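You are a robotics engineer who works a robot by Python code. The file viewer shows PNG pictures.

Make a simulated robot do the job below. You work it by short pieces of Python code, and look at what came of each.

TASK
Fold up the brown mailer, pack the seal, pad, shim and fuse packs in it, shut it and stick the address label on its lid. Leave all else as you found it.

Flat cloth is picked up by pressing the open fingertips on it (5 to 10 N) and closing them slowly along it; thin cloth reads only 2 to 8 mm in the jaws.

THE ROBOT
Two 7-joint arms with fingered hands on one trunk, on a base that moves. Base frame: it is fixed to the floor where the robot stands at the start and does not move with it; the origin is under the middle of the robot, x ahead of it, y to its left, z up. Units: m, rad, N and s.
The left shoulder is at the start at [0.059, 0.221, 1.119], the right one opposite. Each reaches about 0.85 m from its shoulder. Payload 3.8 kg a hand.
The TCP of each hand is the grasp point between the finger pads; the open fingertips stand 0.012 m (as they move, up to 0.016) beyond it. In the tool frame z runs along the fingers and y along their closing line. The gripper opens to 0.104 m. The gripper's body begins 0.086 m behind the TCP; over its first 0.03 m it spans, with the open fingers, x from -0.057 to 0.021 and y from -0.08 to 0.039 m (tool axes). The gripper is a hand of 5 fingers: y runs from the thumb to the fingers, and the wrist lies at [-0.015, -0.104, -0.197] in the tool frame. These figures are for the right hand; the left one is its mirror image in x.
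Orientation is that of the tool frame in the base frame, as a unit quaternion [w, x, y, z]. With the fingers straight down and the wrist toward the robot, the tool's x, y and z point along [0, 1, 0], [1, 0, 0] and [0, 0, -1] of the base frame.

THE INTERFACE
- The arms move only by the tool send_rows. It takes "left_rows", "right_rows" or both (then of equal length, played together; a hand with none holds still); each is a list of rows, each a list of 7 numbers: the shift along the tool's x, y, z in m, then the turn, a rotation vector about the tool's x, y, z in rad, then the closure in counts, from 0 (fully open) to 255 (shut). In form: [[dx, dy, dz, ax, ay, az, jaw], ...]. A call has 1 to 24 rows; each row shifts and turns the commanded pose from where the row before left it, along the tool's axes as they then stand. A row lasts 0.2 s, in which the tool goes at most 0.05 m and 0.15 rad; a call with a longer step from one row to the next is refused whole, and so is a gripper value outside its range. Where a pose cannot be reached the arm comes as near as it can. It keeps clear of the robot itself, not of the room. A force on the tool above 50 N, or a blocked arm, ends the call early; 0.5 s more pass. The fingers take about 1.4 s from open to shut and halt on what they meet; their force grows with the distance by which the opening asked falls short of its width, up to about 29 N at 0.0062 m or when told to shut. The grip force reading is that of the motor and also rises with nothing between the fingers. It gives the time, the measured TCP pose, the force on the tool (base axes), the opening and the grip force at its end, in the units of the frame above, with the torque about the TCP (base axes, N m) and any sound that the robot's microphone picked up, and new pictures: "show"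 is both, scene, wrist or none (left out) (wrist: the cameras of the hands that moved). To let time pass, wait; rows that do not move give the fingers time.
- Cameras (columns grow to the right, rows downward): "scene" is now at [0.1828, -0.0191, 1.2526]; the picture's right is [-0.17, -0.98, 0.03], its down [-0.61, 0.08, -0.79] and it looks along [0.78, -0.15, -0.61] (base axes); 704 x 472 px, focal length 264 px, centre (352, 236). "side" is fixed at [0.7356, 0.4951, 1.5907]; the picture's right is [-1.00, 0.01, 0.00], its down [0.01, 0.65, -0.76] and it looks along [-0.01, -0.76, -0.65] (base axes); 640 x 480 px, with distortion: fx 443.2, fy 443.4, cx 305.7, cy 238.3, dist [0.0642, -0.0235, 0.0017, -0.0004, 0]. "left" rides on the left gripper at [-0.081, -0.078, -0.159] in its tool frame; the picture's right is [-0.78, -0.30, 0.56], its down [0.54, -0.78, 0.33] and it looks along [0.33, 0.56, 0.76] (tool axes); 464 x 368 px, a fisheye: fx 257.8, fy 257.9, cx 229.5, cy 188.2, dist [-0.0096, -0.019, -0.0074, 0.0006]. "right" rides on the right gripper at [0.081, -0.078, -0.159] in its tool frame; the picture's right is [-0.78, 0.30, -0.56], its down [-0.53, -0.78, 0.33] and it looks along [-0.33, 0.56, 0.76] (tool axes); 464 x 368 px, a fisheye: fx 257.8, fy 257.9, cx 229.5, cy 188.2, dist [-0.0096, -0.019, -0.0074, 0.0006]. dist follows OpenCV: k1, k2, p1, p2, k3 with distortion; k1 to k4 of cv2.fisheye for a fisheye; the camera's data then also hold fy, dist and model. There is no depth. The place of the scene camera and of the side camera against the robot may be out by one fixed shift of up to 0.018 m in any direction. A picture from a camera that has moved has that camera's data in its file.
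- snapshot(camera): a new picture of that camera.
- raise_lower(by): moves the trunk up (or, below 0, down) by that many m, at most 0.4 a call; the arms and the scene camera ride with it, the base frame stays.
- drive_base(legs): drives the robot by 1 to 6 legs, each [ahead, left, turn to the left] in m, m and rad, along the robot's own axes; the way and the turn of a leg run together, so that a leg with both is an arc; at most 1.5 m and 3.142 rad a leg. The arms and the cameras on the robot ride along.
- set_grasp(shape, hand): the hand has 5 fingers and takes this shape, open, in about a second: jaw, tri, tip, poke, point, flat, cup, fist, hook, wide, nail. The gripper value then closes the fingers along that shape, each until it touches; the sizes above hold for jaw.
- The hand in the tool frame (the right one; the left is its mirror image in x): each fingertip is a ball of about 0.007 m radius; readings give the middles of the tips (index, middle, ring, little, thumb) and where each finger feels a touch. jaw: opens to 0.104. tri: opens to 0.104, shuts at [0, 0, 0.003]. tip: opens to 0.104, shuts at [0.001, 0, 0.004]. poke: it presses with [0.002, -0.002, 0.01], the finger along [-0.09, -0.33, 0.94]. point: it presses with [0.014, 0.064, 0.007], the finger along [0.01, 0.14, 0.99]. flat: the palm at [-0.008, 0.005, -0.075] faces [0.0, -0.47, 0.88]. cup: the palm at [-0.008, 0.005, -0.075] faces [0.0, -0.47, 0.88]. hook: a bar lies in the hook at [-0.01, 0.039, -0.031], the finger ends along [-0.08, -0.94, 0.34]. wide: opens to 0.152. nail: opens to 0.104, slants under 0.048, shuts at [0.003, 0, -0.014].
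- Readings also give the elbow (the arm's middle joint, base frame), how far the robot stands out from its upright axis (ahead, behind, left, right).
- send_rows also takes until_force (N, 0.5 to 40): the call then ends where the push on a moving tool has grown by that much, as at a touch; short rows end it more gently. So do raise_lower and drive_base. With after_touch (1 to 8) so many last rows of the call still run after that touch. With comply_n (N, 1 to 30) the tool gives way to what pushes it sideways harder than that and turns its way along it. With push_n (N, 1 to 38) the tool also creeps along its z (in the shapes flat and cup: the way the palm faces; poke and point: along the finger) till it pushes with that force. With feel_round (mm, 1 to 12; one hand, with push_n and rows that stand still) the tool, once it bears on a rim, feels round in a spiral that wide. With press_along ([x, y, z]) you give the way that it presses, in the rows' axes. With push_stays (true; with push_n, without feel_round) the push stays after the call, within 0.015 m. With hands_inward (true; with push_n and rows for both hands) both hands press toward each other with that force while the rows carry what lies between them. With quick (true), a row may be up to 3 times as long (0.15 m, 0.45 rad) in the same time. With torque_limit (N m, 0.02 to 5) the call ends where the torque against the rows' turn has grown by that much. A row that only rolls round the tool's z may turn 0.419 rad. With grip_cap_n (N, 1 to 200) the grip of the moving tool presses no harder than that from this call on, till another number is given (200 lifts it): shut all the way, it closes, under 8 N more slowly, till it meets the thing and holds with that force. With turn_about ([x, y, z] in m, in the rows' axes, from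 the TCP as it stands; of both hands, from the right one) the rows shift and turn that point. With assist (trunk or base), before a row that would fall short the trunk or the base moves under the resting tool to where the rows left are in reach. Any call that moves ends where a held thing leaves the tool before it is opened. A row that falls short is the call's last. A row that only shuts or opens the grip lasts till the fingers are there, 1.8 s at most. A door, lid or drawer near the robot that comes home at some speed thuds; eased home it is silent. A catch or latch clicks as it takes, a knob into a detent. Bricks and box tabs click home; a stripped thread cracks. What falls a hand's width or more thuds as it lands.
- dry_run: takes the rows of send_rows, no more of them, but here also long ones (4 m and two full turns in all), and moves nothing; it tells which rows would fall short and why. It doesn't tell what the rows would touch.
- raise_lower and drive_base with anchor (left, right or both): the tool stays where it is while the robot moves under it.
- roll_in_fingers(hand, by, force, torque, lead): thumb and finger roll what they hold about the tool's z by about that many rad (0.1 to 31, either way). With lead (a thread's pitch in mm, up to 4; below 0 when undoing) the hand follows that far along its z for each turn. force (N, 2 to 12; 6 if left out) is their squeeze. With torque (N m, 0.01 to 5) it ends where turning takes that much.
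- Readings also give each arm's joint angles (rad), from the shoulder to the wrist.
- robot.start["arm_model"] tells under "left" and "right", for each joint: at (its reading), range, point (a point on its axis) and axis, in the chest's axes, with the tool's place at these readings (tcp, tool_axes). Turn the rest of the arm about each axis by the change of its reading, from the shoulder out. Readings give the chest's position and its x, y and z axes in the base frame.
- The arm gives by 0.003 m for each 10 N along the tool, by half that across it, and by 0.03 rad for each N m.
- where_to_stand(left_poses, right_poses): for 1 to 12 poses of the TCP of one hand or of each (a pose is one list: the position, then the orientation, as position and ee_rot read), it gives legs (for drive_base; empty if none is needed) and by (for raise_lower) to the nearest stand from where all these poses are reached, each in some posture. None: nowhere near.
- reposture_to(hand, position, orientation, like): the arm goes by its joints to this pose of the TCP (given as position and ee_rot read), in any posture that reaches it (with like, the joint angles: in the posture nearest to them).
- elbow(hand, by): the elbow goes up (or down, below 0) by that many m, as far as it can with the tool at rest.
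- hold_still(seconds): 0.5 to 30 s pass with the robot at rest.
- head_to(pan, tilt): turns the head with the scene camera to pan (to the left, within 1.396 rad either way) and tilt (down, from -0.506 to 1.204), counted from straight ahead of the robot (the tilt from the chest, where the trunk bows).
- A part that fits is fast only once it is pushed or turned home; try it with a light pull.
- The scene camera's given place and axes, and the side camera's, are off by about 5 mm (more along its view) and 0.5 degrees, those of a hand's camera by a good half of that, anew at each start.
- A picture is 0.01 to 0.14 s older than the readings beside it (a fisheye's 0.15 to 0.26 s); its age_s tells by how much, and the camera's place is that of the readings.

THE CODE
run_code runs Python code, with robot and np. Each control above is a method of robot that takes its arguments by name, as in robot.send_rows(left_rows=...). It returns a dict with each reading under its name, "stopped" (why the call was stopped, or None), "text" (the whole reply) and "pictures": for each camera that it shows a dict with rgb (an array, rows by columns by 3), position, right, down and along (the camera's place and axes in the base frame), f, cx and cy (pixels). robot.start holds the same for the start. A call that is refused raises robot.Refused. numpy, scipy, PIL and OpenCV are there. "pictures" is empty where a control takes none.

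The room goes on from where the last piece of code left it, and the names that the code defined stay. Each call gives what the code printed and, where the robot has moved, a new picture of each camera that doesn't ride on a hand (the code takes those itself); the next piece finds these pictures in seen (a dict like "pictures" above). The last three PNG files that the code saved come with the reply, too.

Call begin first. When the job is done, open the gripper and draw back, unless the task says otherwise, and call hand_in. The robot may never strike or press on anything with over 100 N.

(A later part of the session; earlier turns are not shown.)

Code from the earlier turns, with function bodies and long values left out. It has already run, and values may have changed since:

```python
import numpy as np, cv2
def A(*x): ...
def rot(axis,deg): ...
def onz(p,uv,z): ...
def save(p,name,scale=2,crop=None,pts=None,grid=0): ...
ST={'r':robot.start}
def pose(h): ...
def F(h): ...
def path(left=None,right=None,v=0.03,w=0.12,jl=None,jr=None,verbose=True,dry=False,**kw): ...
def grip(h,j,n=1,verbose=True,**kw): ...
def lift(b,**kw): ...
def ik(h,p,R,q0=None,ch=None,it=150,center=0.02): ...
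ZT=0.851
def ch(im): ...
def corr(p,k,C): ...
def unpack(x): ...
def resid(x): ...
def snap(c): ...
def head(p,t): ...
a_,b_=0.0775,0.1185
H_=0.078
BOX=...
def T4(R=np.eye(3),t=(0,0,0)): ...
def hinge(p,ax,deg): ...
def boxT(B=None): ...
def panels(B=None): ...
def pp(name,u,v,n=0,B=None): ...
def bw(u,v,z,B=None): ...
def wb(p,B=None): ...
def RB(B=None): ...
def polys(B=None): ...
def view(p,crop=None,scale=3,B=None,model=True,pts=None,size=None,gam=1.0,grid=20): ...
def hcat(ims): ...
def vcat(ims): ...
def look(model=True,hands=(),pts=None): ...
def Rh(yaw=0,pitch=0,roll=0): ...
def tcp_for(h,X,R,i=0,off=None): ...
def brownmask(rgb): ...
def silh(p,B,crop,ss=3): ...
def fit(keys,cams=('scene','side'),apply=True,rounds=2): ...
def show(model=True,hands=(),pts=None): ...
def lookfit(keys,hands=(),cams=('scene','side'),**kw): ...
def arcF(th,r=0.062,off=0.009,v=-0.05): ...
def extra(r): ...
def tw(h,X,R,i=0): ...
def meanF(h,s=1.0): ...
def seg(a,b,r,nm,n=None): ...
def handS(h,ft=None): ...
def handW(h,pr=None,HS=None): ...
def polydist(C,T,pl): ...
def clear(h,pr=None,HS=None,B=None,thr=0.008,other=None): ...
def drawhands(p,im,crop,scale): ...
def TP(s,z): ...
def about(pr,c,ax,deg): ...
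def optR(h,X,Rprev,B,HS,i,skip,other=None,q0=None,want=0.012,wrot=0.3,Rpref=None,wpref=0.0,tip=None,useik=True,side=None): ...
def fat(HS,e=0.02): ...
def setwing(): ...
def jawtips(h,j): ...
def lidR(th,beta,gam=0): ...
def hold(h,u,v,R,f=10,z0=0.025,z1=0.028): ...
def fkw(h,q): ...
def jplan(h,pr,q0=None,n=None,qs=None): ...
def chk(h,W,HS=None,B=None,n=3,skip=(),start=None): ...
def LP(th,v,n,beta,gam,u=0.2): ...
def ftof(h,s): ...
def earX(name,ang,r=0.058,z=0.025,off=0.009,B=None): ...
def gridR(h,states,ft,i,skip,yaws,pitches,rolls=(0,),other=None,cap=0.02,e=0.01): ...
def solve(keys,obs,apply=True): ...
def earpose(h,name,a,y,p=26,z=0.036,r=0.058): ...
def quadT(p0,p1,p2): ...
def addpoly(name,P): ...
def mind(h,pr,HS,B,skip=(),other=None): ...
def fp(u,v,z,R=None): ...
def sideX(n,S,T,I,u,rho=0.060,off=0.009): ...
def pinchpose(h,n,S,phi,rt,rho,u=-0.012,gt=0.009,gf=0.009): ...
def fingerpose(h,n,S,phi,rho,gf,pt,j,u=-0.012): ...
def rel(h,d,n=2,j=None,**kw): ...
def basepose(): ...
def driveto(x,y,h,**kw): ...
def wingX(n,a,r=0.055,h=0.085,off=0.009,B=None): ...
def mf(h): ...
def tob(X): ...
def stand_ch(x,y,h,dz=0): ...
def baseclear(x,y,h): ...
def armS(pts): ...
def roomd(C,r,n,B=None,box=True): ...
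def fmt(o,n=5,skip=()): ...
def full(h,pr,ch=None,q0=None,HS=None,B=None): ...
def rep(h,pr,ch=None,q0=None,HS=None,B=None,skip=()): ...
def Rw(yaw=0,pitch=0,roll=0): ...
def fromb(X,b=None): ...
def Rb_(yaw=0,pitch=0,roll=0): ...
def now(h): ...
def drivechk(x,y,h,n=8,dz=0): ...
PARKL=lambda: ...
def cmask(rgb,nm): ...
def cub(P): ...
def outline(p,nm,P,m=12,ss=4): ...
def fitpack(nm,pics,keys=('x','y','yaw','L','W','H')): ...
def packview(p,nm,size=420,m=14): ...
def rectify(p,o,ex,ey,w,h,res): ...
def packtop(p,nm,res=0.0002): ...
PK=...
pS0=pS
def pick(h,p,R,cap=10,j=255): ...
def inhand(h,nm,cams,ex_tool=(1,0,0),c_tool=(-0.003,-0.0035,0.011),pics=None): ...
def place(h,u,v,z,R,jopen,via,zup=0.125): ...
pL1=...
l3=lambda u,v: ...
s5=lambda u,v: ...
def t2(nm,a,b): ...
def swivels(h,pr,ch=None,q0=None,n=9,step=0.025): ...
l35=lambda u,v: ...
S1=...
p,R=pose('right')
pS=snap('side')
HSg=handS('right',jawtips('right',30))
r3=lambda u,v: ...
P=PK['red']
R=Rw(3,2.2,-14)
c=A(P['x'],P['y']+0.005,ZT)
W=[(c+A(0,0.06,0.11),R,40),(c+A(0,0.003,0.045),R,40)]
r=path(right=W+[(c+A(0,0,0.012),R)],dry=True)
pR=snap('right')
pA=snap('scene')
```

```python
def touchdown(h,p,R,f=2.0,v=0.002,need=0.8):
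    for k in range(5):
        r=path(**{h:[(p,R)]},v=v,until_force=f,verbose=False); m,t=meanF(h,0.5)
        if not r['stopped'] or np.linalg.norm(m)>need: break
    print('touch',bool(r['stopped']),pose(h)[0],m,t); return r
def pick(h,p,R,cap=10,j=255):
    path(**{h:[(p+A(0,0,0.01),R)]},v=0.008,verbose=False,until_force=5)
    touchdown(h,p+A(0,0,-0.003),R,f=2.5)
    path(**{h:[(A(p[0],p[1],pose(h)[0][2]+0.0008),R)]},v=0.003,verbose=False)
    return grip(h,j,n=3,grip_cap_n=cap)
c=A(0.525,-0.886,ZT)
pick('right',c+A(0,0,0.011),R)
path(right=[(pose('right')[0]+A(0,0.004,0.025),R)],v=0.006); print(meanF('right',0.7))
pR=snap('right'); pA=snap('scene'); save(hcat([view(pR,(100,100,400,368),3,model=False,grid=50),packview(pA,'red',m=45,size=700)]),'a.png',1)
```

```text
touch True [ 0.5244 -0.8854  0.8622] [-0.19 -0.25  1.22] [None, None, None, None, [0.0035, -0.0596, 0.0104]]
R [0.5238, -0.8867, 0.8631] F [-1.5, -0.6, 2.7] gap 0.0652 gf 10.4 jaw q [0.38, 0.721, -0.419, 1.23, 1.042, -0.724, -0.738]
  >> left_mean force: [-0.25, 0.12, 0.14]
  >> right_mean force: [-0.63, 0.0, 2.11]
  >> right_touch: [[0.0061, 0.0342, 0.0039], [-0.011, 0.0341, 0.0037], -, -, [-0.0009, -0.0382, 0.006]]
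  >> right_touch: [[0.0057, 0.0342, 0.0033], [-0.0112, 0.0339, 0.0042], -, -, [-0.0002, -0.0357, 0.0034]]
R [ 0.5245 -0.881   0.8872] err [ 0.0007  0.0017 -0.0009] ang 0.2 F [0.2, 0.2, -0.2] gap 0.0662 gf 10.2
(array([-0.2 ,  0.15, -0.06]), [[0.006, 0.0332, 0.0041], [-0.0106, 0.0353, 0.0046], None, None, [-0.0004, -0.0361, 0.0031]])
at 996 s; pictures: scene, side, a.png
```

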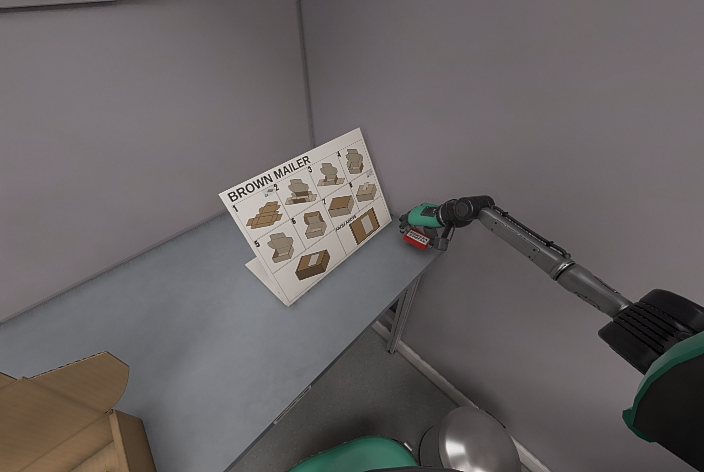

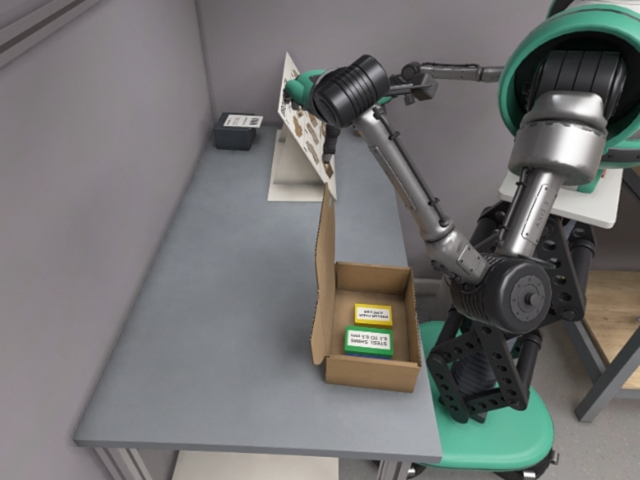

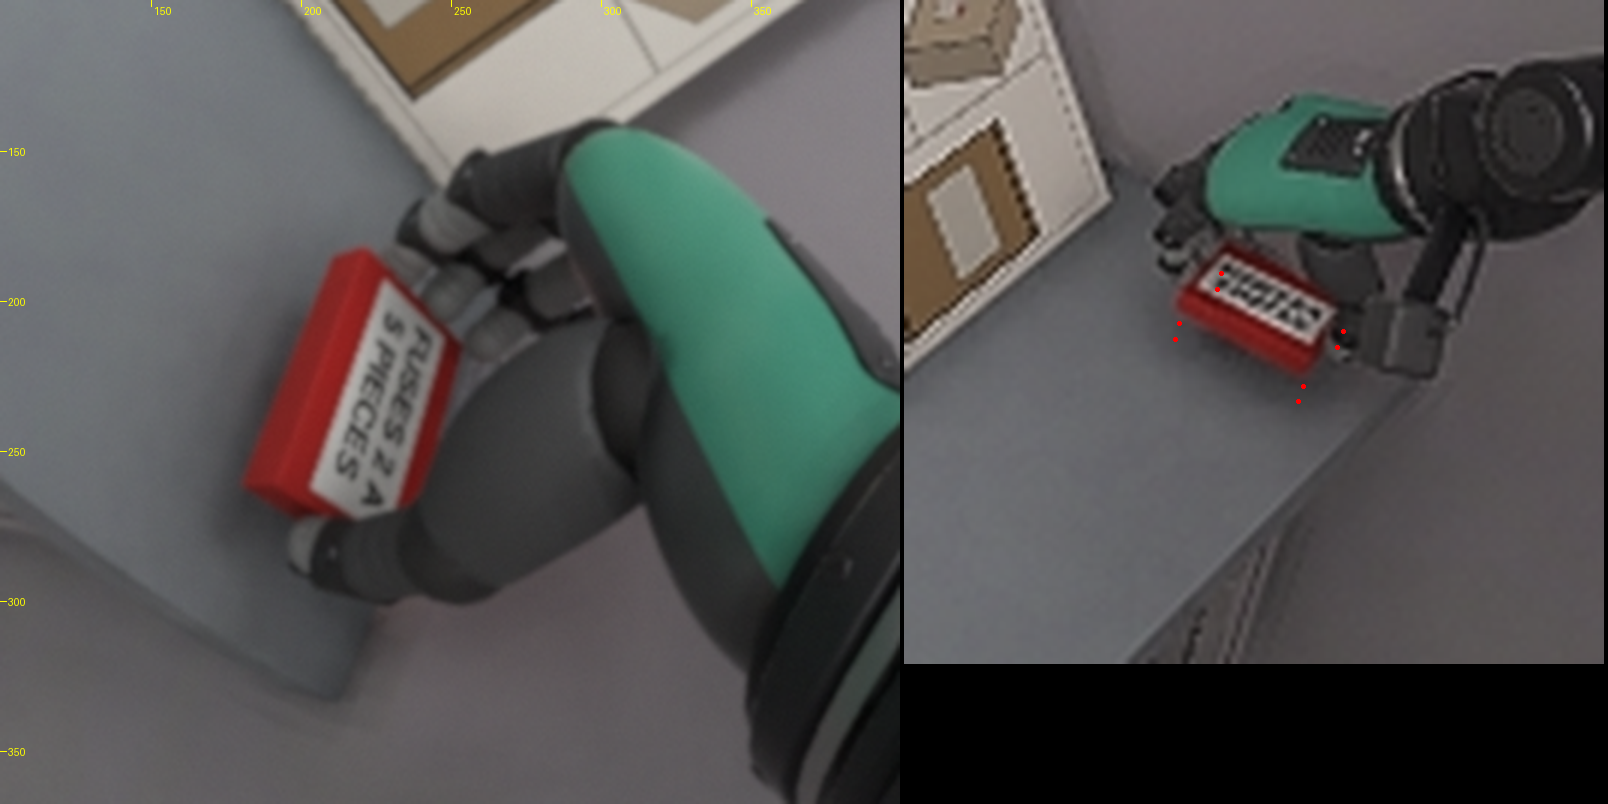

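```python
def place(h,u,v,z,R,jopen,via,zup=0.125):
    W=via+[(bw(u,v,zup),R),(bw(u,v,z+0.008),R)]
    chk(h,W); r=path(**{h:W},dry=True)
    if 'every row' not in r['text']: return
    r=path(**{h:W[:-1]},v=0.025,verbose=False)
    if r['stopped']: return
    r=path(**{h:W[-1:]},v=0.005,until_force=4,verbose=False)
    if r['stopped']: print('early',r['stopped'],wb(pose(h)[0]),F(h)); return
    touchdown(h,bw(u,v,z-0.004),R,f=2.5); print(wb(pose(h)[0]))
    return grip(h,jopen,n=3)
p,R=pose('right')
W=[(A(p[0],p[1]+0.05,ZT+0.10),R),(A(0.53,-0.70,ZT+0.14),Rw(0,2.2,-14))]
r=path(right=W,dry=True)
if 'every row' in r['text']:
    r=path(right=W,v=0.015,w=0.08)
    S4=(0.135,-0.03,-0.12)
    if not r['stopped'] and drivechk(*S4)>0.02:
        driveto(*S4); head(0,0.85); print(ST['r']['right_finger_gap'])
        if ST['r']['right_finger_gap']>0.055:
            R=Rh(0,2.2,-14); r=place('right',-0.004,-0.040,0.029,R,55,[(bw(-0.02,-0.16,0.14),Rh(12,2.2,-14))])
look(hands=('right',))
```

```text
every row is in reach
right fingertips at the last pose, as now bent (base frame): [[0.568, -0.696, 0.988], [0.569, -0.712, 0.992], [0.563, -0.728, 1.0], [0.572, -0.74, 1.016], [0.488, -0.703, 0.988]]
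  >> right_touch: [[0.0075, 0.0336, 0.004], [-0.0108, 0.0353, 0.0046], -, -, [0.0003, -0.036, 0.0027]]
R [ 0.5287 -0.7021  0.9923] err [-0.0013 -0.0021  0.0013] ang 0.1 F [-0.6, 0.6, -0.2] gap 0.0655 gf 10.3
drive: arms WR/r.mid1 53, TUCK/l.thumb3 62, card/r.mid2 87, LID/r.idx1 101, SR/r.idx2 101, cardleg/r.mid2 102, IR/r. | base {'bin': 0.066, 'pedal': 0.035, 'legL': 0.104, 'shelf': 0.09, 'rack': 0.359, 'table': 0.059}
leg [-0.1905  0.2063] 0.42900000000000005
  >> right_touch: [[0.0059, 0.0339, 0.0036], [-0.0108, 0.0346, 0.0042], -, -, [0.0001, -0.0366, 0.0037]]
base [0.1353, -0.0231, -0.114] [0.525, 0.362, 0.548, 0.498]
0.0646
closest: [('F', 13, 2), ('B', 15, 2), ('LID', 15, 2), ('base', 21, 2), ('IR', 22, 2)]
every row is in reach
right fingertips at the last pose, as now bent (base frame): [[0.638, -0.096, 0.885], [0.637, -0.113, 0.89], [0.629, -0.128, 0.897], [0.636, -0.141, 0.913], [0.558, -0.093, 0.885]]
touch True [ 0.5981 -0.0951  0.8799] [-0.12  0.25  1.19] [[0.0072, 0.0352, 0.004], [-0.0111, 0.0351, 0.0058], [-0.0242, 0.0348, 0.0079], None, [0.0005, -0.0351, 0.0028]]
[-0.0048 -0.0397  0.0289]
R [0.5981, -0.0951, 0.8796] F [0.0, 0.7, 0.3] gap 0.0814 gf 0.0 jaw q [0.417, 0.122, -0.918, 1.51, -0.279, -1.398, 0.85]
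  >> left_mean force: [-0.07, 0.0, 0.21]
  >> right_mean force: [0.24, 0.15, 0.42]
at 1014 s; pictures: scene, side, a.png, b.png
```

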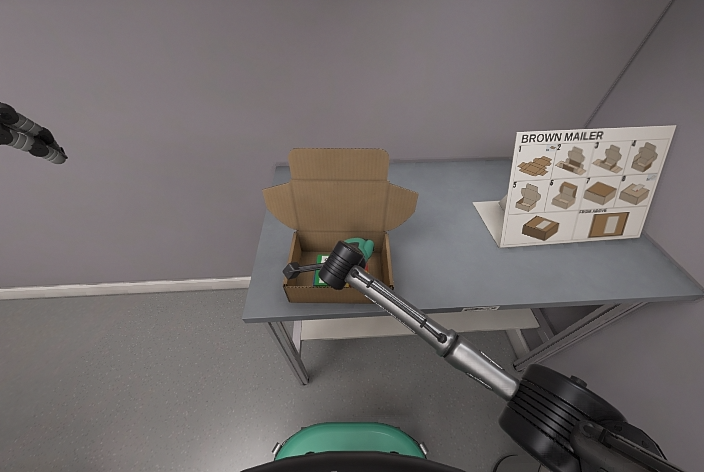

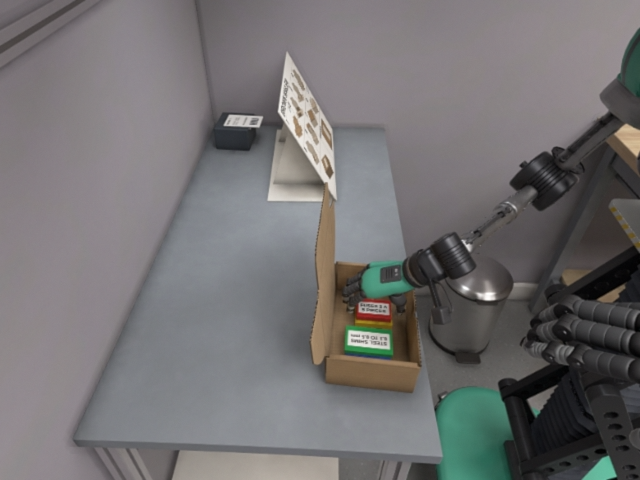

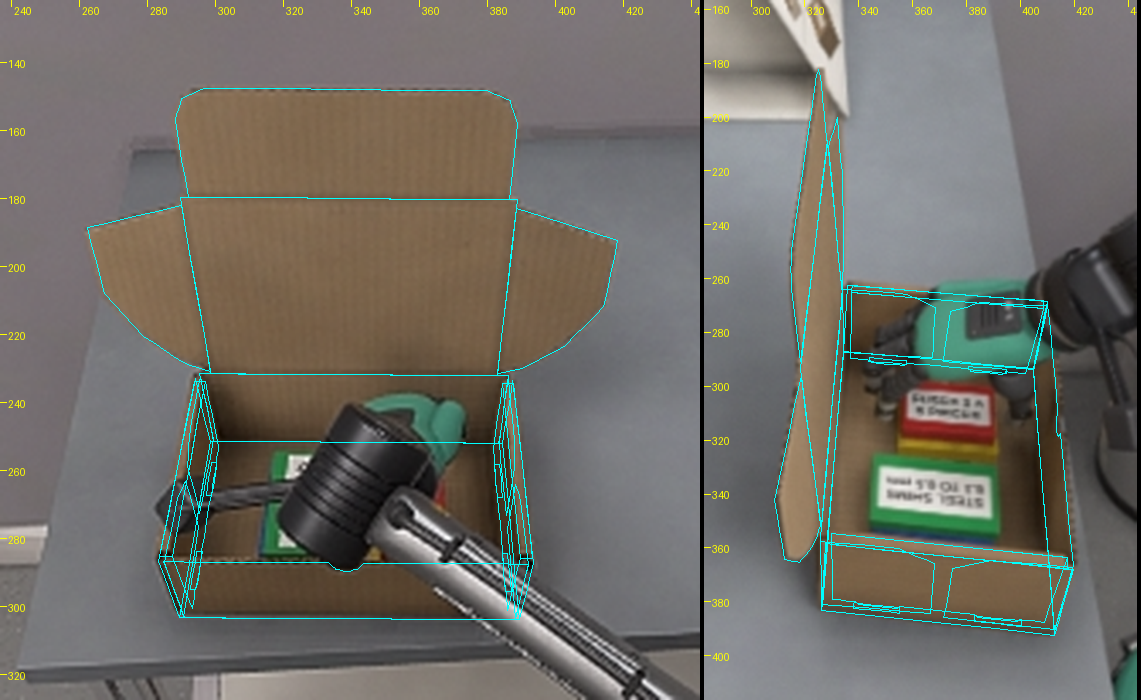

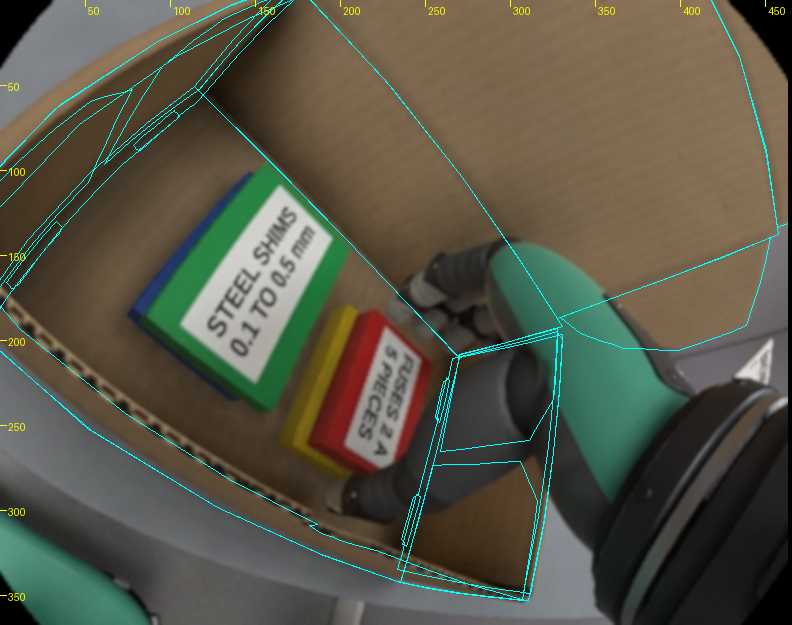

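```python
p,R=pose('right')
W=[(p+A(0,0,0.10),R),(bw(-0.04,-0.20,0.15),Rh(25,5,-5)),(bw(-0.05,-0.30,0.17),Rh(70,15))]
r=path(right=W,dry=True)
if 'every row' in r['text']:
    path(right=W[:1],v=0.012); path(right=W[1:],v=0.03)
    S5=(0.18,-0.004,-0.12)
    if drivechk(*S5)>0.02: driveto(*S5)
    lift(-0.045)
lookfit(['x','y','yaw','B','LID','WL'])
def tuckpose(h,T,lead=0,r=0.045,v=0.082,B=None,tilt=0):
    B=dict(B or BOX,TUCK=T); s=1 if h=='left' else -1
    X=pp('TUCK',a_+H_+0.15+r,s*v,0,B); Tm=panels(dict(B,TUCK=T+lead))['TUCK'][0][:3,:3]
    y=-Tm[:,2]; z=-s*Tm[:,1]; R=np.stack([np.cross(y,z),y,z],1); R=rot(y,tilt)@R
    return (X,R),B
HSc=handS('right',jawtips('right',245)); q=None
for T,ld in ((0,0),(25,8),(50,10),(75,10),(100,10)):
    pr,B=tuckpose('right',T,ld); print(T,clear('right',pr,HSc,B)); q=rep('right',pr,q0=q if q is not None else [0.3,0.6,0,1.6,0,-0.5,0],HS=HSc,B=B,skip=('TUCK',))
```

```text
every row is in reach
right fingertips at the last pose, as now bent (base frame): [[0.539, -0.305, 1.029], [0.554, -0.312, 1.029], [0.569, -0.32, 1.033], [0.58, -0.329, 1.048], [0.503, -0.391, 1.005]]
R [ 0.5983 -0.0952  0.978 ] err [ 0.0002 -0.0001 -0.0016] ang 0.0 F [-0.7, -1.0, -0.7] gap 0.0813 gf 0.0
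R [ 0.5256 -0.3478  1.0196] err [ 0.0037  0.0003 -0.0014] ang 0.2 F [0.6, -0.4, 0.3] gap 0.0813 gf 0.1
drive: arms WR/r.ring2 71, LID/r.ring2 130, TUCK/r.ring2 139, SR/r.idx3 140, table/r.thumb3 144, IR/r.idx3 146 | base {'bin': 0.31, 'pedal': 0.25, 'legL': 0.092, 'shelf': 0.202, 'rack': 0.506, 'table': 0.189}
leg [0.042  0.0244] -0.0059999999999999915
base [0.1779, -0.0077, -0.123] [0.493, 0.39, 0.55, 0.54]
chest [0.1562, -0.0051, 1.2826] [-0.353, 0.103]
fit {'x': 0.6076, 'y': -0.0563, 'yaw': -6.9, 'B': 87.0, 'LID': -3.4, 'WL': -8.2} cost 1644
0 LID:lit3 3 | TUCK:idx3 0,mid3 0,ring3 1 | other:thumb3-idx3 423
e 0.000 a 0.0 m 0.72 q [ 0.29  0.31 -0.08  1.74  1.49 -0.9   0.67] elb [ 0.26 -0.33  1.02] 
    hand: LID/lit3 2, WR/lit3 9, B/palm 141, SR/palm 141, IR/palm 145 
    arm: WR/fore 121
25 TUCK:idx3 -1,thumb3 0,mid3 1 | other:thumb3-idx3 418
e 0.000 a 0.0 m 0.53 q [ 0.24  0.13  0.04  1.62  1.85 -0.97 -0.24] elb [ 0.25 -0.28  1.  ] 
    hand: LID/lit3 8, WR/lit3 16, SR/flange 148 
    arm: WR/fore 105
50 TUCK:idx3 -2,thumb3 0,mid3 1 | other:idx3-idx3 414
e 0.000 a 0.0 m 0.43 q [ 0.3   0.03  0.12  1.42  2.06 -1.26 -0.86] elb [ 0.27 -0.25  1.01] 
    hand: LID/lit3 10, WR/palm 13, table/wrist 118, SR/flange 126, IR/flange 131, B/flan 
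    arm: WR/fore 89, table/fore 127, SR/fore 133, F/fore 135, IR/fore 140, LID/fore 149
75 TUCK:idx3 -2,thumb3 0,mid3 1 | other:idx3-idx3 413
e 0.000 a 0.0 m 0.43 q [ 0.43  0.03  0.13  1.16  2.18 -1.57 -1.34] elb [ 0.31 -0.26  1.02] 
    hand: WR/palm 9, LID/lit3 10, table/wrist 100, SR/flange 111, B/flange 114, IR/flang 
    arm: WR/fore 72, table/fore 103, SR/fore 124, F/fore 126, IR/fore 131, LID/fore 138
100 TUCK:idx3 -2,thumb3 0,mid3 1 | WR:palm 6 | other:idx3-idx3 418
e 0.000 a 0.0 m 0.13 q [ 0.63  0.08  0.04  0.81  2.22 -1.87 -1.84] elb [ 0.35 -0.28  1.06] 
    hand: WR/palm 5, LID/lit3 10, table/wrist 87, SR/flange 103, B/flange 105, IR/thumb1 
    arm: WR/fore 66, table/fore 91, SR/fore 130, card/fore 131, B/fore 133, LID/fore 13
at 1022 s; pictures: scene, side, a.png
```

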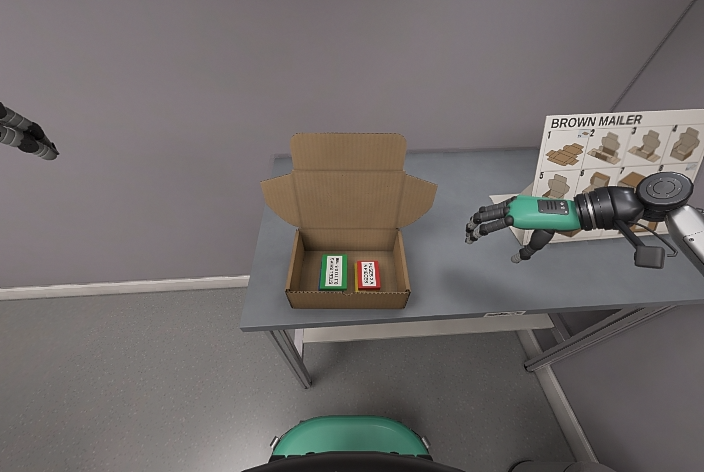

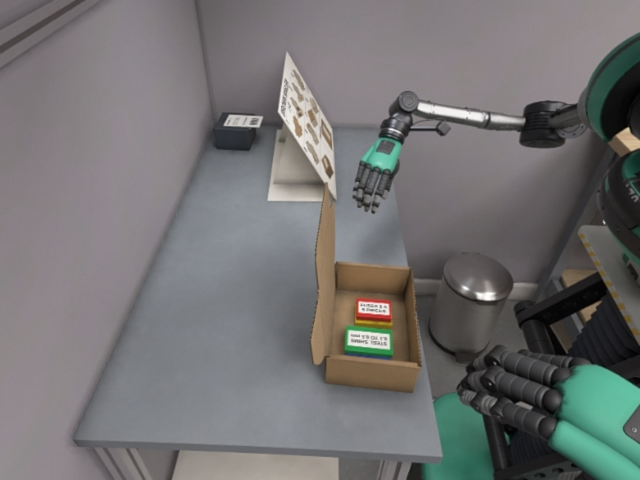

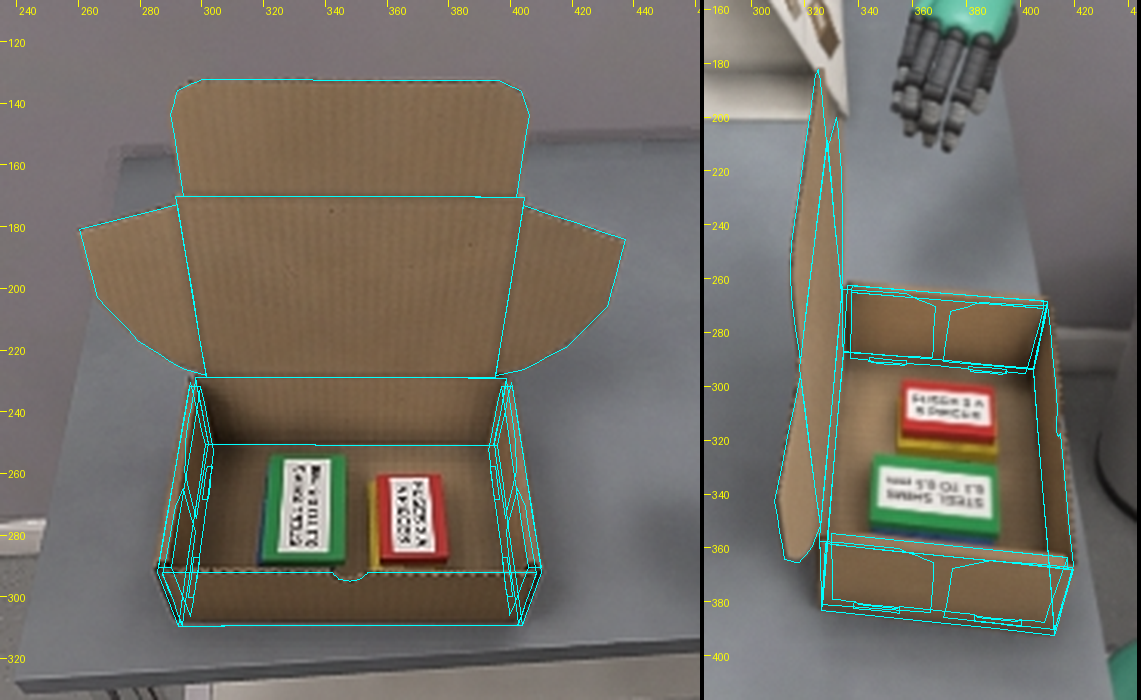

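```python
for tl in (20,-20):
    q=None
    for T,ld in ((0,0),(50,10),(100,10)):
        pr,B=tuckpose('right',T,ld,v=0.078,tilt=tl); print(tl,T,clear('right',pr,HSc,B),wb(pr[0]+pr[1]@A(-0.015,-0.104,-0.197)).round(2)); q=ik('right',*pr,q0=q if q is not None else [0.3,0.6,0,1.6,0,-0.5,0]); print('   ',q[0].round(2),round(q[3],2)); q=q[0]
def wallhold(h,u=-0.015,z=0.052,down=4,cap=20,via=()):
    s=1 if h=='left' else -1; R=Rh(-s*90,0)
    W=list(via)+[(bw(u,s*0.1155,0.115),R,130),(bw(u,s*0.1155,z),R,130)]
    chk(h,W,HS=handS(h,jawtips(h,130))); r=path(**{h:W},dry=True)
    if 'every row' not in r['text']: return
    path(**{h:W[:-1]},v=0.025,verbose=False); path(**{h:W[-1:]},v=0.012,verbose=False)
    grip(h,255,n=3,grip_cap_n=cap,verbose=False)
    for i in range(4):
        r=rel(h,(0,0,-0.001))
        if mf(h)[2]>down: break
wallhold('left',via=[(bw(-0.04,0.24,0.2),Rh(-70,15),100)])
lookfit(['x','y','yaw'])
```

```text
20 0 LID:lit3 2 | TUCK:idx3 0,mid3 0,ring3 1 | WR:palm -18 | other:thumb3-idx3 419 [-0.01 -0.26  0.2 ]
    [ 0.21  0.15 -0.03  1.65  1.78 -0.81  0.45] 0.55
20 50 TUCK:idx3 -2,thumb3 1,mid3 1 | WR:palm -9,flange -2 | other:idx3-idx3 412 [ 0.07 -0.26  0.13]
    [ 0.52 -0.03  0.16  1.    2.18 -1.58 -0.86] 0.37
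20 100 TUCK:idx3 -2,thumb3 1,mid3 1 | WR:thumb1 -5,palm -2 | other:mid3-idx3 414 [ 0.16 -0.26  0.14]
    [ 0.97  0.25 -0.86  0.47  2.86 -2.01 -1.94] 0.0
-20 0 LID:lit3 6 | TUCK:idx3 0,mid3 0,ring3 1 | other:thumb3-idx3 420 [ 0.01 -0.27  0.34]
    [ 0.44  0.44 -0.19  1.8   1.23 -1.05  0.83] 0.71
-20 50 TUCK:idx3 -1,thumb3 0,mid3 1 | other:idx3-idx3 409 [-0.04 -0.27  0.21]
    [ 0.11  0.12  0.04  1.77  1.89 -0.88 -0.84] 0.52
-20 100 TUCK:idx3 -1,thumb3 0,mid3 1 | other:idx3-idx3 413 [ 0.03 -0.27  0.11]
    [ 0.34 -0.02  0.16  1.2   2.21 -1.6  -1.93] 0.38
closest: [('IL', 17, 2), ('TL', 19, 2), ('SL', 20, 2), ('eFL', 22, 2), ('eBL', 23, 2)]
every row is in reach
left fingertips at the last pose, as now bent (base frame): [[0.596, 0.011, 0.899], [0.612, 0.008, 0.899], [0.629, 0.006, 0.903], [0.643, 0.005, 0.919], [0.614, 0.112, 0.9]]
tcp [-0.0169  0.1157  0.0505] F [0.8 0.  0.4] gap 0.0031 gf 20.2 None []
tcp [-0.0173  0.1162  0.0502] F [-0.2  1.   5.3] gap 0.0031 gf 20.2 None []
fit {'x': 0.6176, 'y': -0.054, 'yaw': -1.2} cost 1650
at 1033 s; pictures: scene, side, a.png
```

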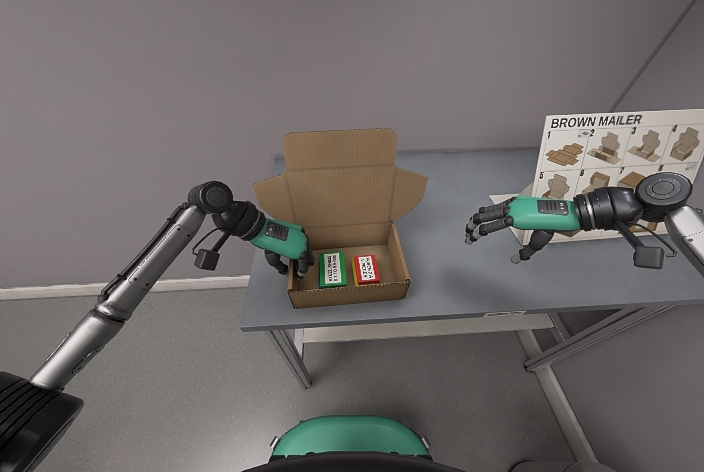

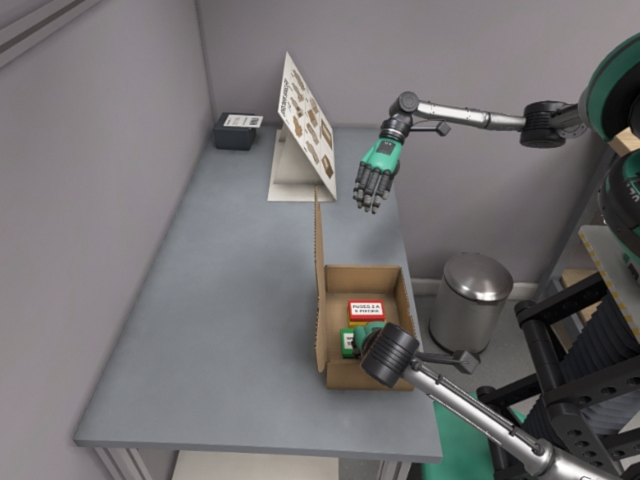

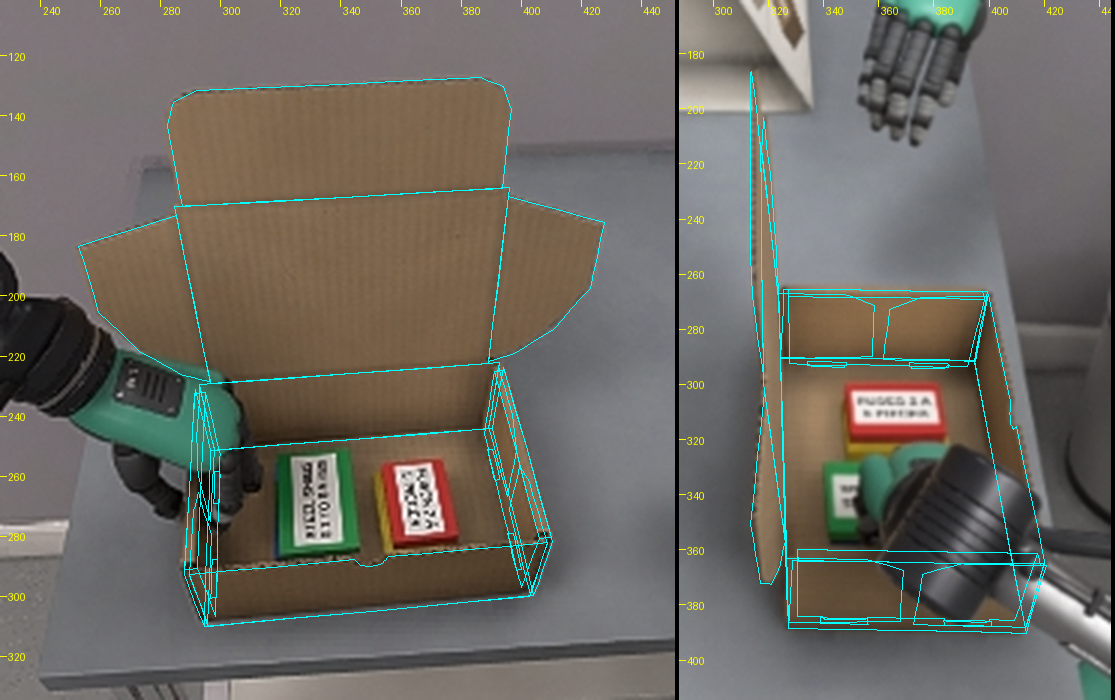

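```python
lookfit(['x','y','yaw','B','LID'])
TP_=[tuckpose('right',T,ld,v=0.078,tilt=-20)[0] for T,ld in ((0,0),(12,5),(25,8),(40,10),(55,10),(70,10),(85,10),(100,10))]
p0,R0=TP_[0]
pre=(p0-R0[:,2]*0.07,R0)
Wj,s=jplan('right',pre,q0=[0.44,0.44,-0.19,1.8,1.23,-1.05,0.83]); print(s[:4])
grip('right',110,verbose=False,grip_cap_n=200)
chk('right',Wj+[TP_[0]]); r=path(right=Wj+TP_,dry=True)
if 'every row' in r['text']:
    path(right=Wj,v=0.025); path(right=TP_[:1],v=0.01,until_force=3)
    look(hands=('right',))
```

```text
fit {'x': 0.6186, 'y': -0.0539, 'yaw': -1.3, 'B': 86.1, 'LID': -1.5} cost 1562
(array([ 0.6058,  0.5534, -0.2131,  1.5779,  1.5201, -1.1189,  0.6274]), np.float64(1.3503476017337202e-08), np.float64(3.3227453643331073e-06), np.float64(0.8882200721913291))
closest: [('WR', 11, 4), ('TUCK', 26, 7), ('LID', 30, 7), ('table', 108, 0), ('SR', 121, 1)]
every row is in reach
right fingertips at the last pose, as now bent (base frame): [[0.656, -0.128, 1.111], [0.671, -0.134, 1.115], [0.685, -0.144, 1.119], [0.693, -0.16, 1.123], [0.679, -0.131, 1.041]]
  >> left_touch: [[-0.0043, 0.0033, 0.0037], [0.0113, 0.0024, 0.0041], [0.027, 0.0009, 0.0004], -, [0.0009, -0.0072, 0.0027]]
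R [ 0.7188 -0.2002  1.1498] err [ 0.0001 -0.0002  0.0015] ang 0.3 F [0.3, 0.7, 0.4] gap 0.0601 gf 0.0
  >> left_touch: [[-0.0052, 0.0027, 0.0041], [0.0107, 0.0011, 0.0027], [0.0269, -0.0005, -0.0003], -, [0.0011, -0.0073, 0.0031]]
R [ 0.7187 -0.1346  1.1222] err [ 0.0007 -0.0004 -0.0023] ang 0.2 F [0.0, -0.3, 0.6] gap 0.0601 gf 0.0
at 1041 s; pictures: scene, side, a.png, b.png
```

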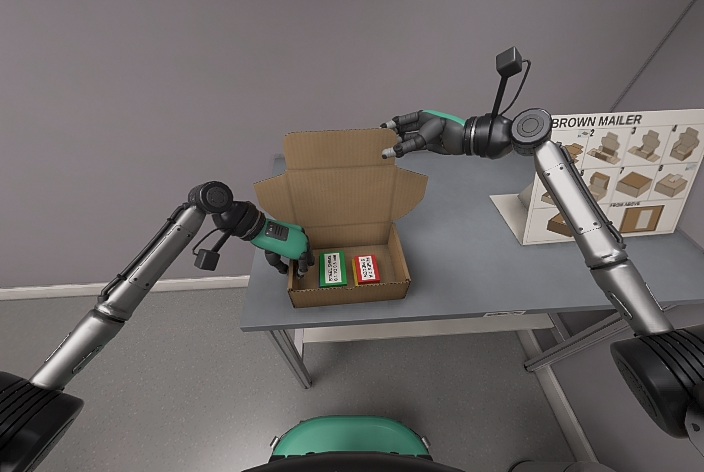

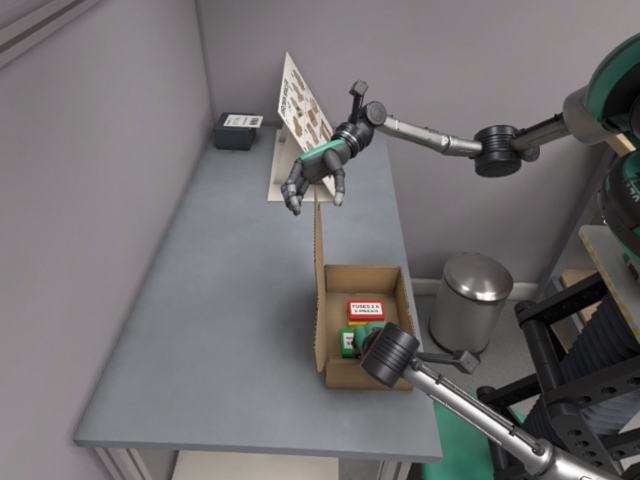

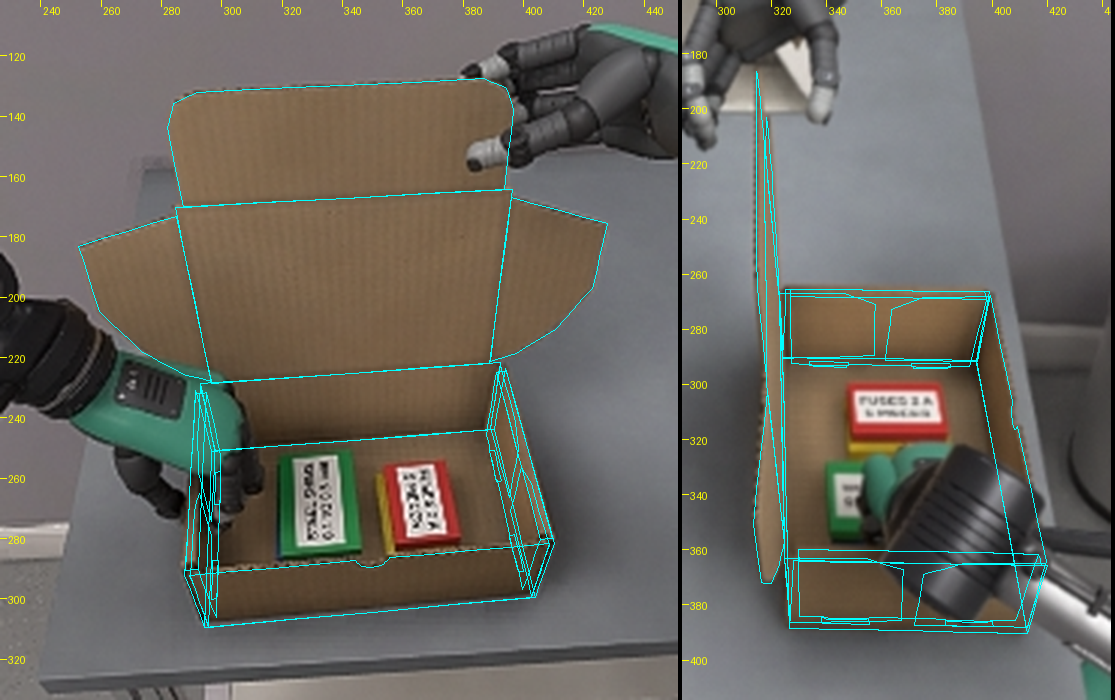

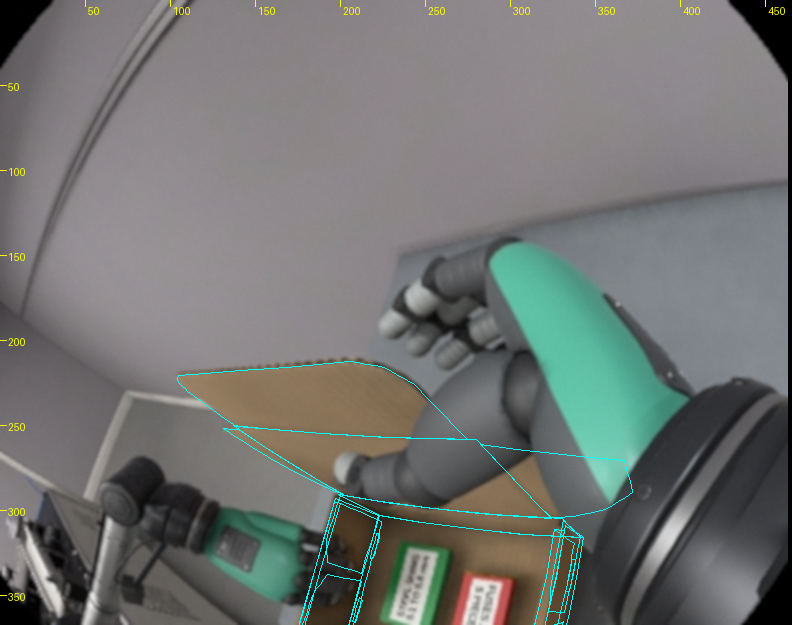

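```python
r=grip('right',255,n=3,grip_cap_n=200)
SEQ=((0,8),(10,14),(22,17),(36,17),(50,17))
for T,ld in SEQ:
    r=path(right=[tuckpose('right',T,ld,v=0.078,tilt=-20)[0]],v=0.005,w=0.05,verbose=False); f,t=meanF('right',0.5)
    print(T,(f@RB()).round(1),(mf('left')).round(1),ST['r']['right_finger_gap'],[x is not None for x in t] if t else t,r['stopped'])
    if np.linalg.norm(f)>12 or r['stopped']: break
BOX['TUCK']=T
lookfit(['x','y','yaw','LID','TUCK'],hands=('right',))
```

```text
R [0.7191, -0.1349, 1.122] F [0.4, 0.6, 0.2] gap 0.0 gf 28.7 jaw q [0.579, 0.506, -0.347, 1.641, 1.422, -0.979, 0.705]
  >> left_mean force: [-0.88, 0.61, 4.68]
  >> left_touch: [[-0.0047, 0.0026, 0.0039], [0.0103, 0.0015, 0.0029], [0.0275, -0.0001, -0.0004], -, [0.0003, -0.0075, 0.0028]]
  >> right_mean force: [0.18, 0.02, -0.28]
  >> right_touch: [[0.0067, -0.0004, 0.004], [-0.0099, -0.0012, 0.0018], [-0.0273, -0.001, 0.0001], [-0.0422, -0.0018, -0.0099], [0.0001, -0.0029, 0.0027]]
0 [ 0.   0.1 -1.2] [-0.7  0.4  5.2] 0.0 [True, True, True, False, True] None
10 [-0.9  1.8 -3.6] [-0.6 -1.4  5.4] 0.0 [True, True, True, False, True] None
22 [-0.8  3.  -2.1] [ 1.2 -2.4  4.2] 0.0 [True, True, False, False, True] None
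36 [-1.5  0.9  2.8] [ 2.3 -2.3  3.9] 0.0 [True, True, False, False, True] None
50 [-1.5 -0.   6. ] [ 2.1 -2.   3. ] 0.0 [True, True, True, False, True] None
fit {'x': 0.6217, 'y': -0.0553, 'yaw': -1.2, 'LID': 2.4, 'TUCK': 38.8} cost 1391
at 1054 s; pictures: scene, side, a.png, b.png
```

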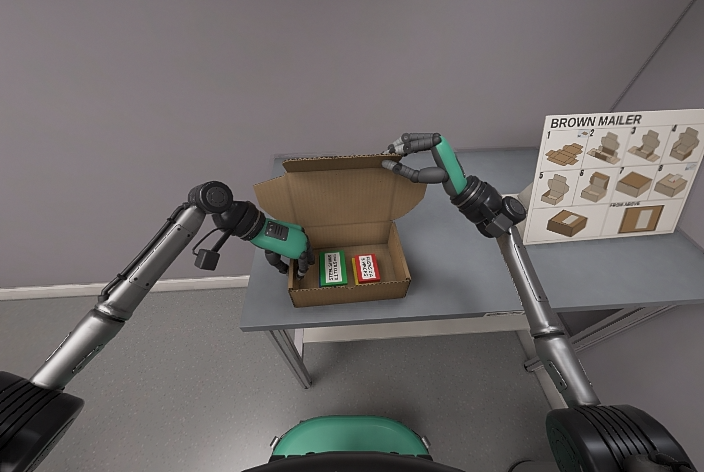

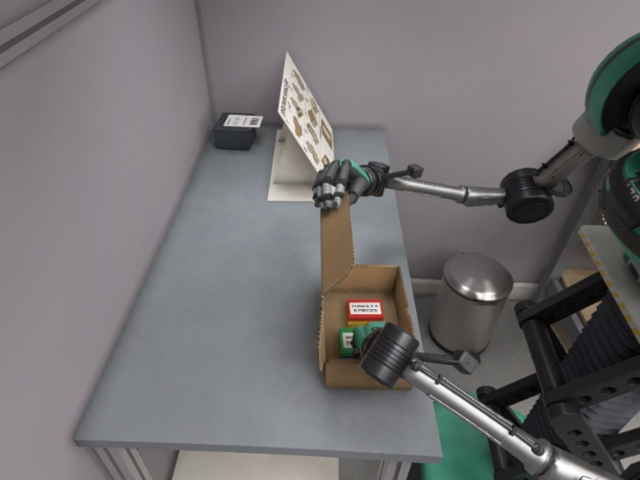

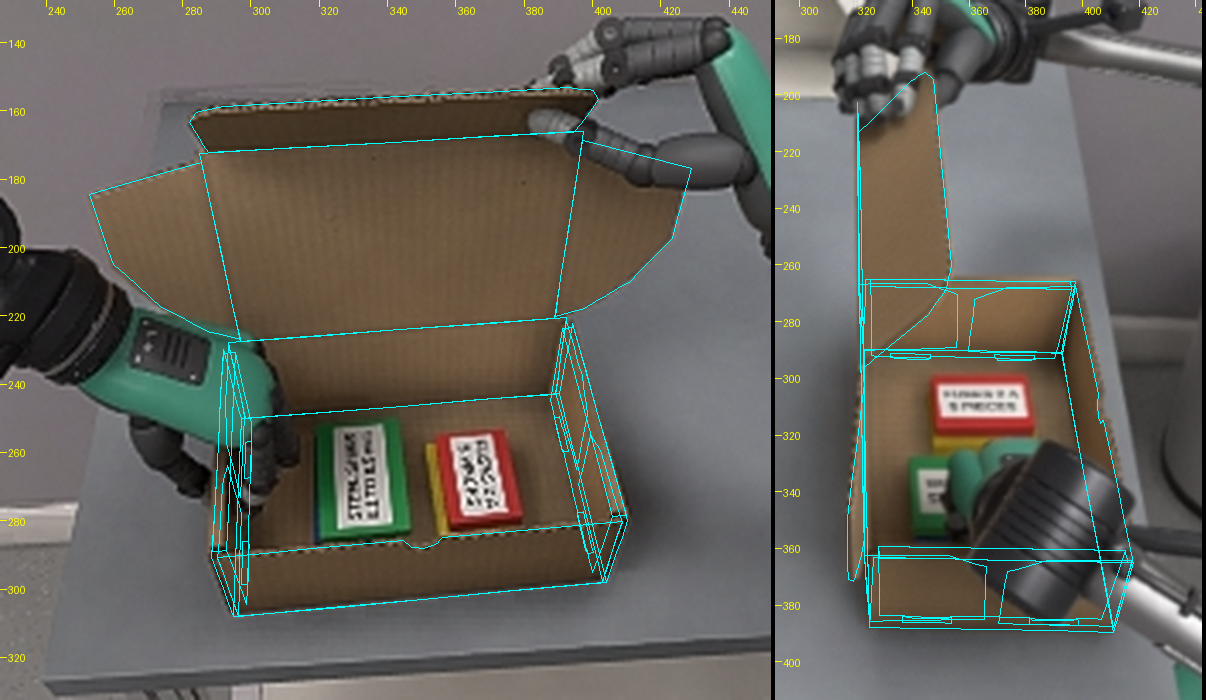

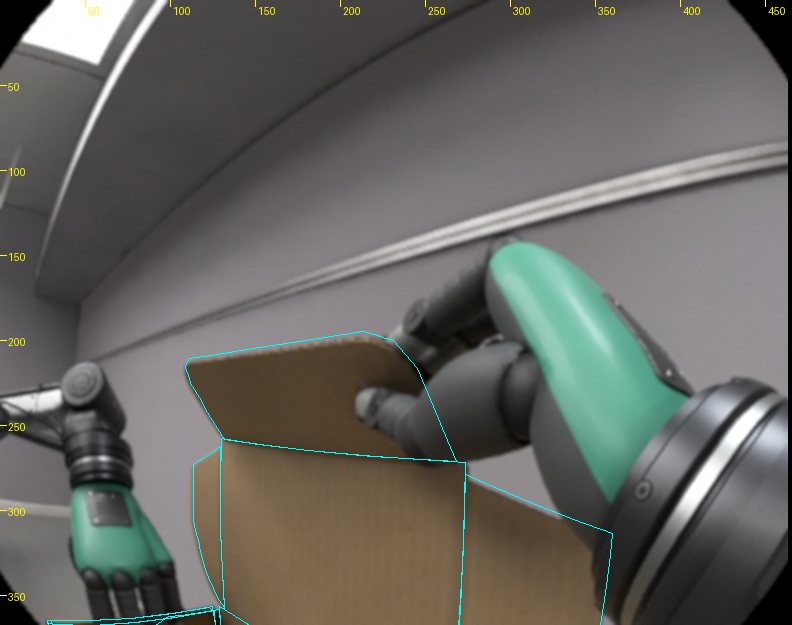

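```python
Bref=dict(BOX,x=0.6195,y=-0.0545,B=86.5,LID=-1.0)
SEQ=((56,22),(68,23),(80,23),(92,22),(102,21))
PL=[]
for T,ld in SEQ:
    pr,B=tuckpose('right',T,ld,v=0.078,tilt=-20,B=Bref); PL.append(pr); print(T,clear('right',pr,B=B,thr=0.015))
r=path(right=PL,dry=True)
if 'every row' in r['text']:
  for pr,(T,ld) in zip(PL,SEQ):
    r=path(right=[pr],v=0.005,w=0.05,verbose=False); f,t=meanF('right',0.5)
    print(T,(f@RB()).round(1),(mf('left')).round(1),ST['r']['right_finger_gap'],[x is not None for x in t] if t else t,r['stopped'])
    if np.linalg.norm(f)>12 or r['stopped']: break
  BOX['TUCK']=T
  lookfit(['x','y','yaw','LID','TUCK'],hands=('right',)); now('right')
```

```text
56 LID:lit3 9,ring3 13 | TUCK:idx3 -4,ring3 -4,mid3 -3 | WR:lit3 15 | other:thumb3-palm 177
68 LID:lit3 9,ring3 13 | TUCK:idx3 -4,ring3 -3,mid3 -3 | other:thumb3-palm 172
80 LID:lit3 9,ring3 13 | TUCK:idx3 -4,ring3 -3,mid3 -3 | WR:lit3 15 | other:thumb3-palm 167
92 LID:lit3 9,ring3 13 | TUCK:idx3 -4,ring3 -4,mid3 -3 | WR:lit3 14 | other:thumb3-palm 163
102 LID:lit3 8,ring3 13 | TUCK:idx3 -4,ring3 -4,mid3 -3 | WR:lit3 12 | other:thumb3-palm 160
every row is in reach
right fingertips at the last pose, as now bent (base frame): [[0.661, -0.126, 1.075], [0.676, -0.135, 1.078], [0.691, -0.145, 1.081], [0.698, -0.161, 1.088], [0.67, -0.131, 1.065]]
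56 [-1.2  0.1  3.4] [ 2.1 -1.7  3.3] 0.0 [True, True, True, False, True] None
68 [-1.1 -0.5 -0.1] [ 1.1 -0.4  3.8] 0.0 [True, True, True, False, True] None
80 [-1.5  0.9  1. ] [0.3 0.1 3.6] 0.0 [True, True, True, False, True] None
92 [-0.8  1.9  0.5] [ 0.2 -0.7  3.6] 0.0 [True, True, True, False, True] None
102 [-0.8  4.9  0.4] [ 1.2 -2.9  3.5] 0.0 [True, True, True, False, True] None
fit {'x': 0.624, 'y': -0.0547, 'yaw': -0.5, 'LID': 3.4, 'TUCK': 96.5} cost 1409
right elb [0.3542, -0.273, 1.0622] q [ 0.64  0.08 -0.03  0.74  2.34 -1.86 -2.25] 
    hand: TUCK/idx3 -6, LID/lit3 6, WR/lit3 10, table/cam 56, SR/cam 59, IR/cam 67, F/ca 
    arm: WR/fore 70, table/fore 71, SR/fore 110, F/fore 113, IR/fore 117, B/fore 123, L
at 1063 s; pictures: scene, side, a.png, b.png
```

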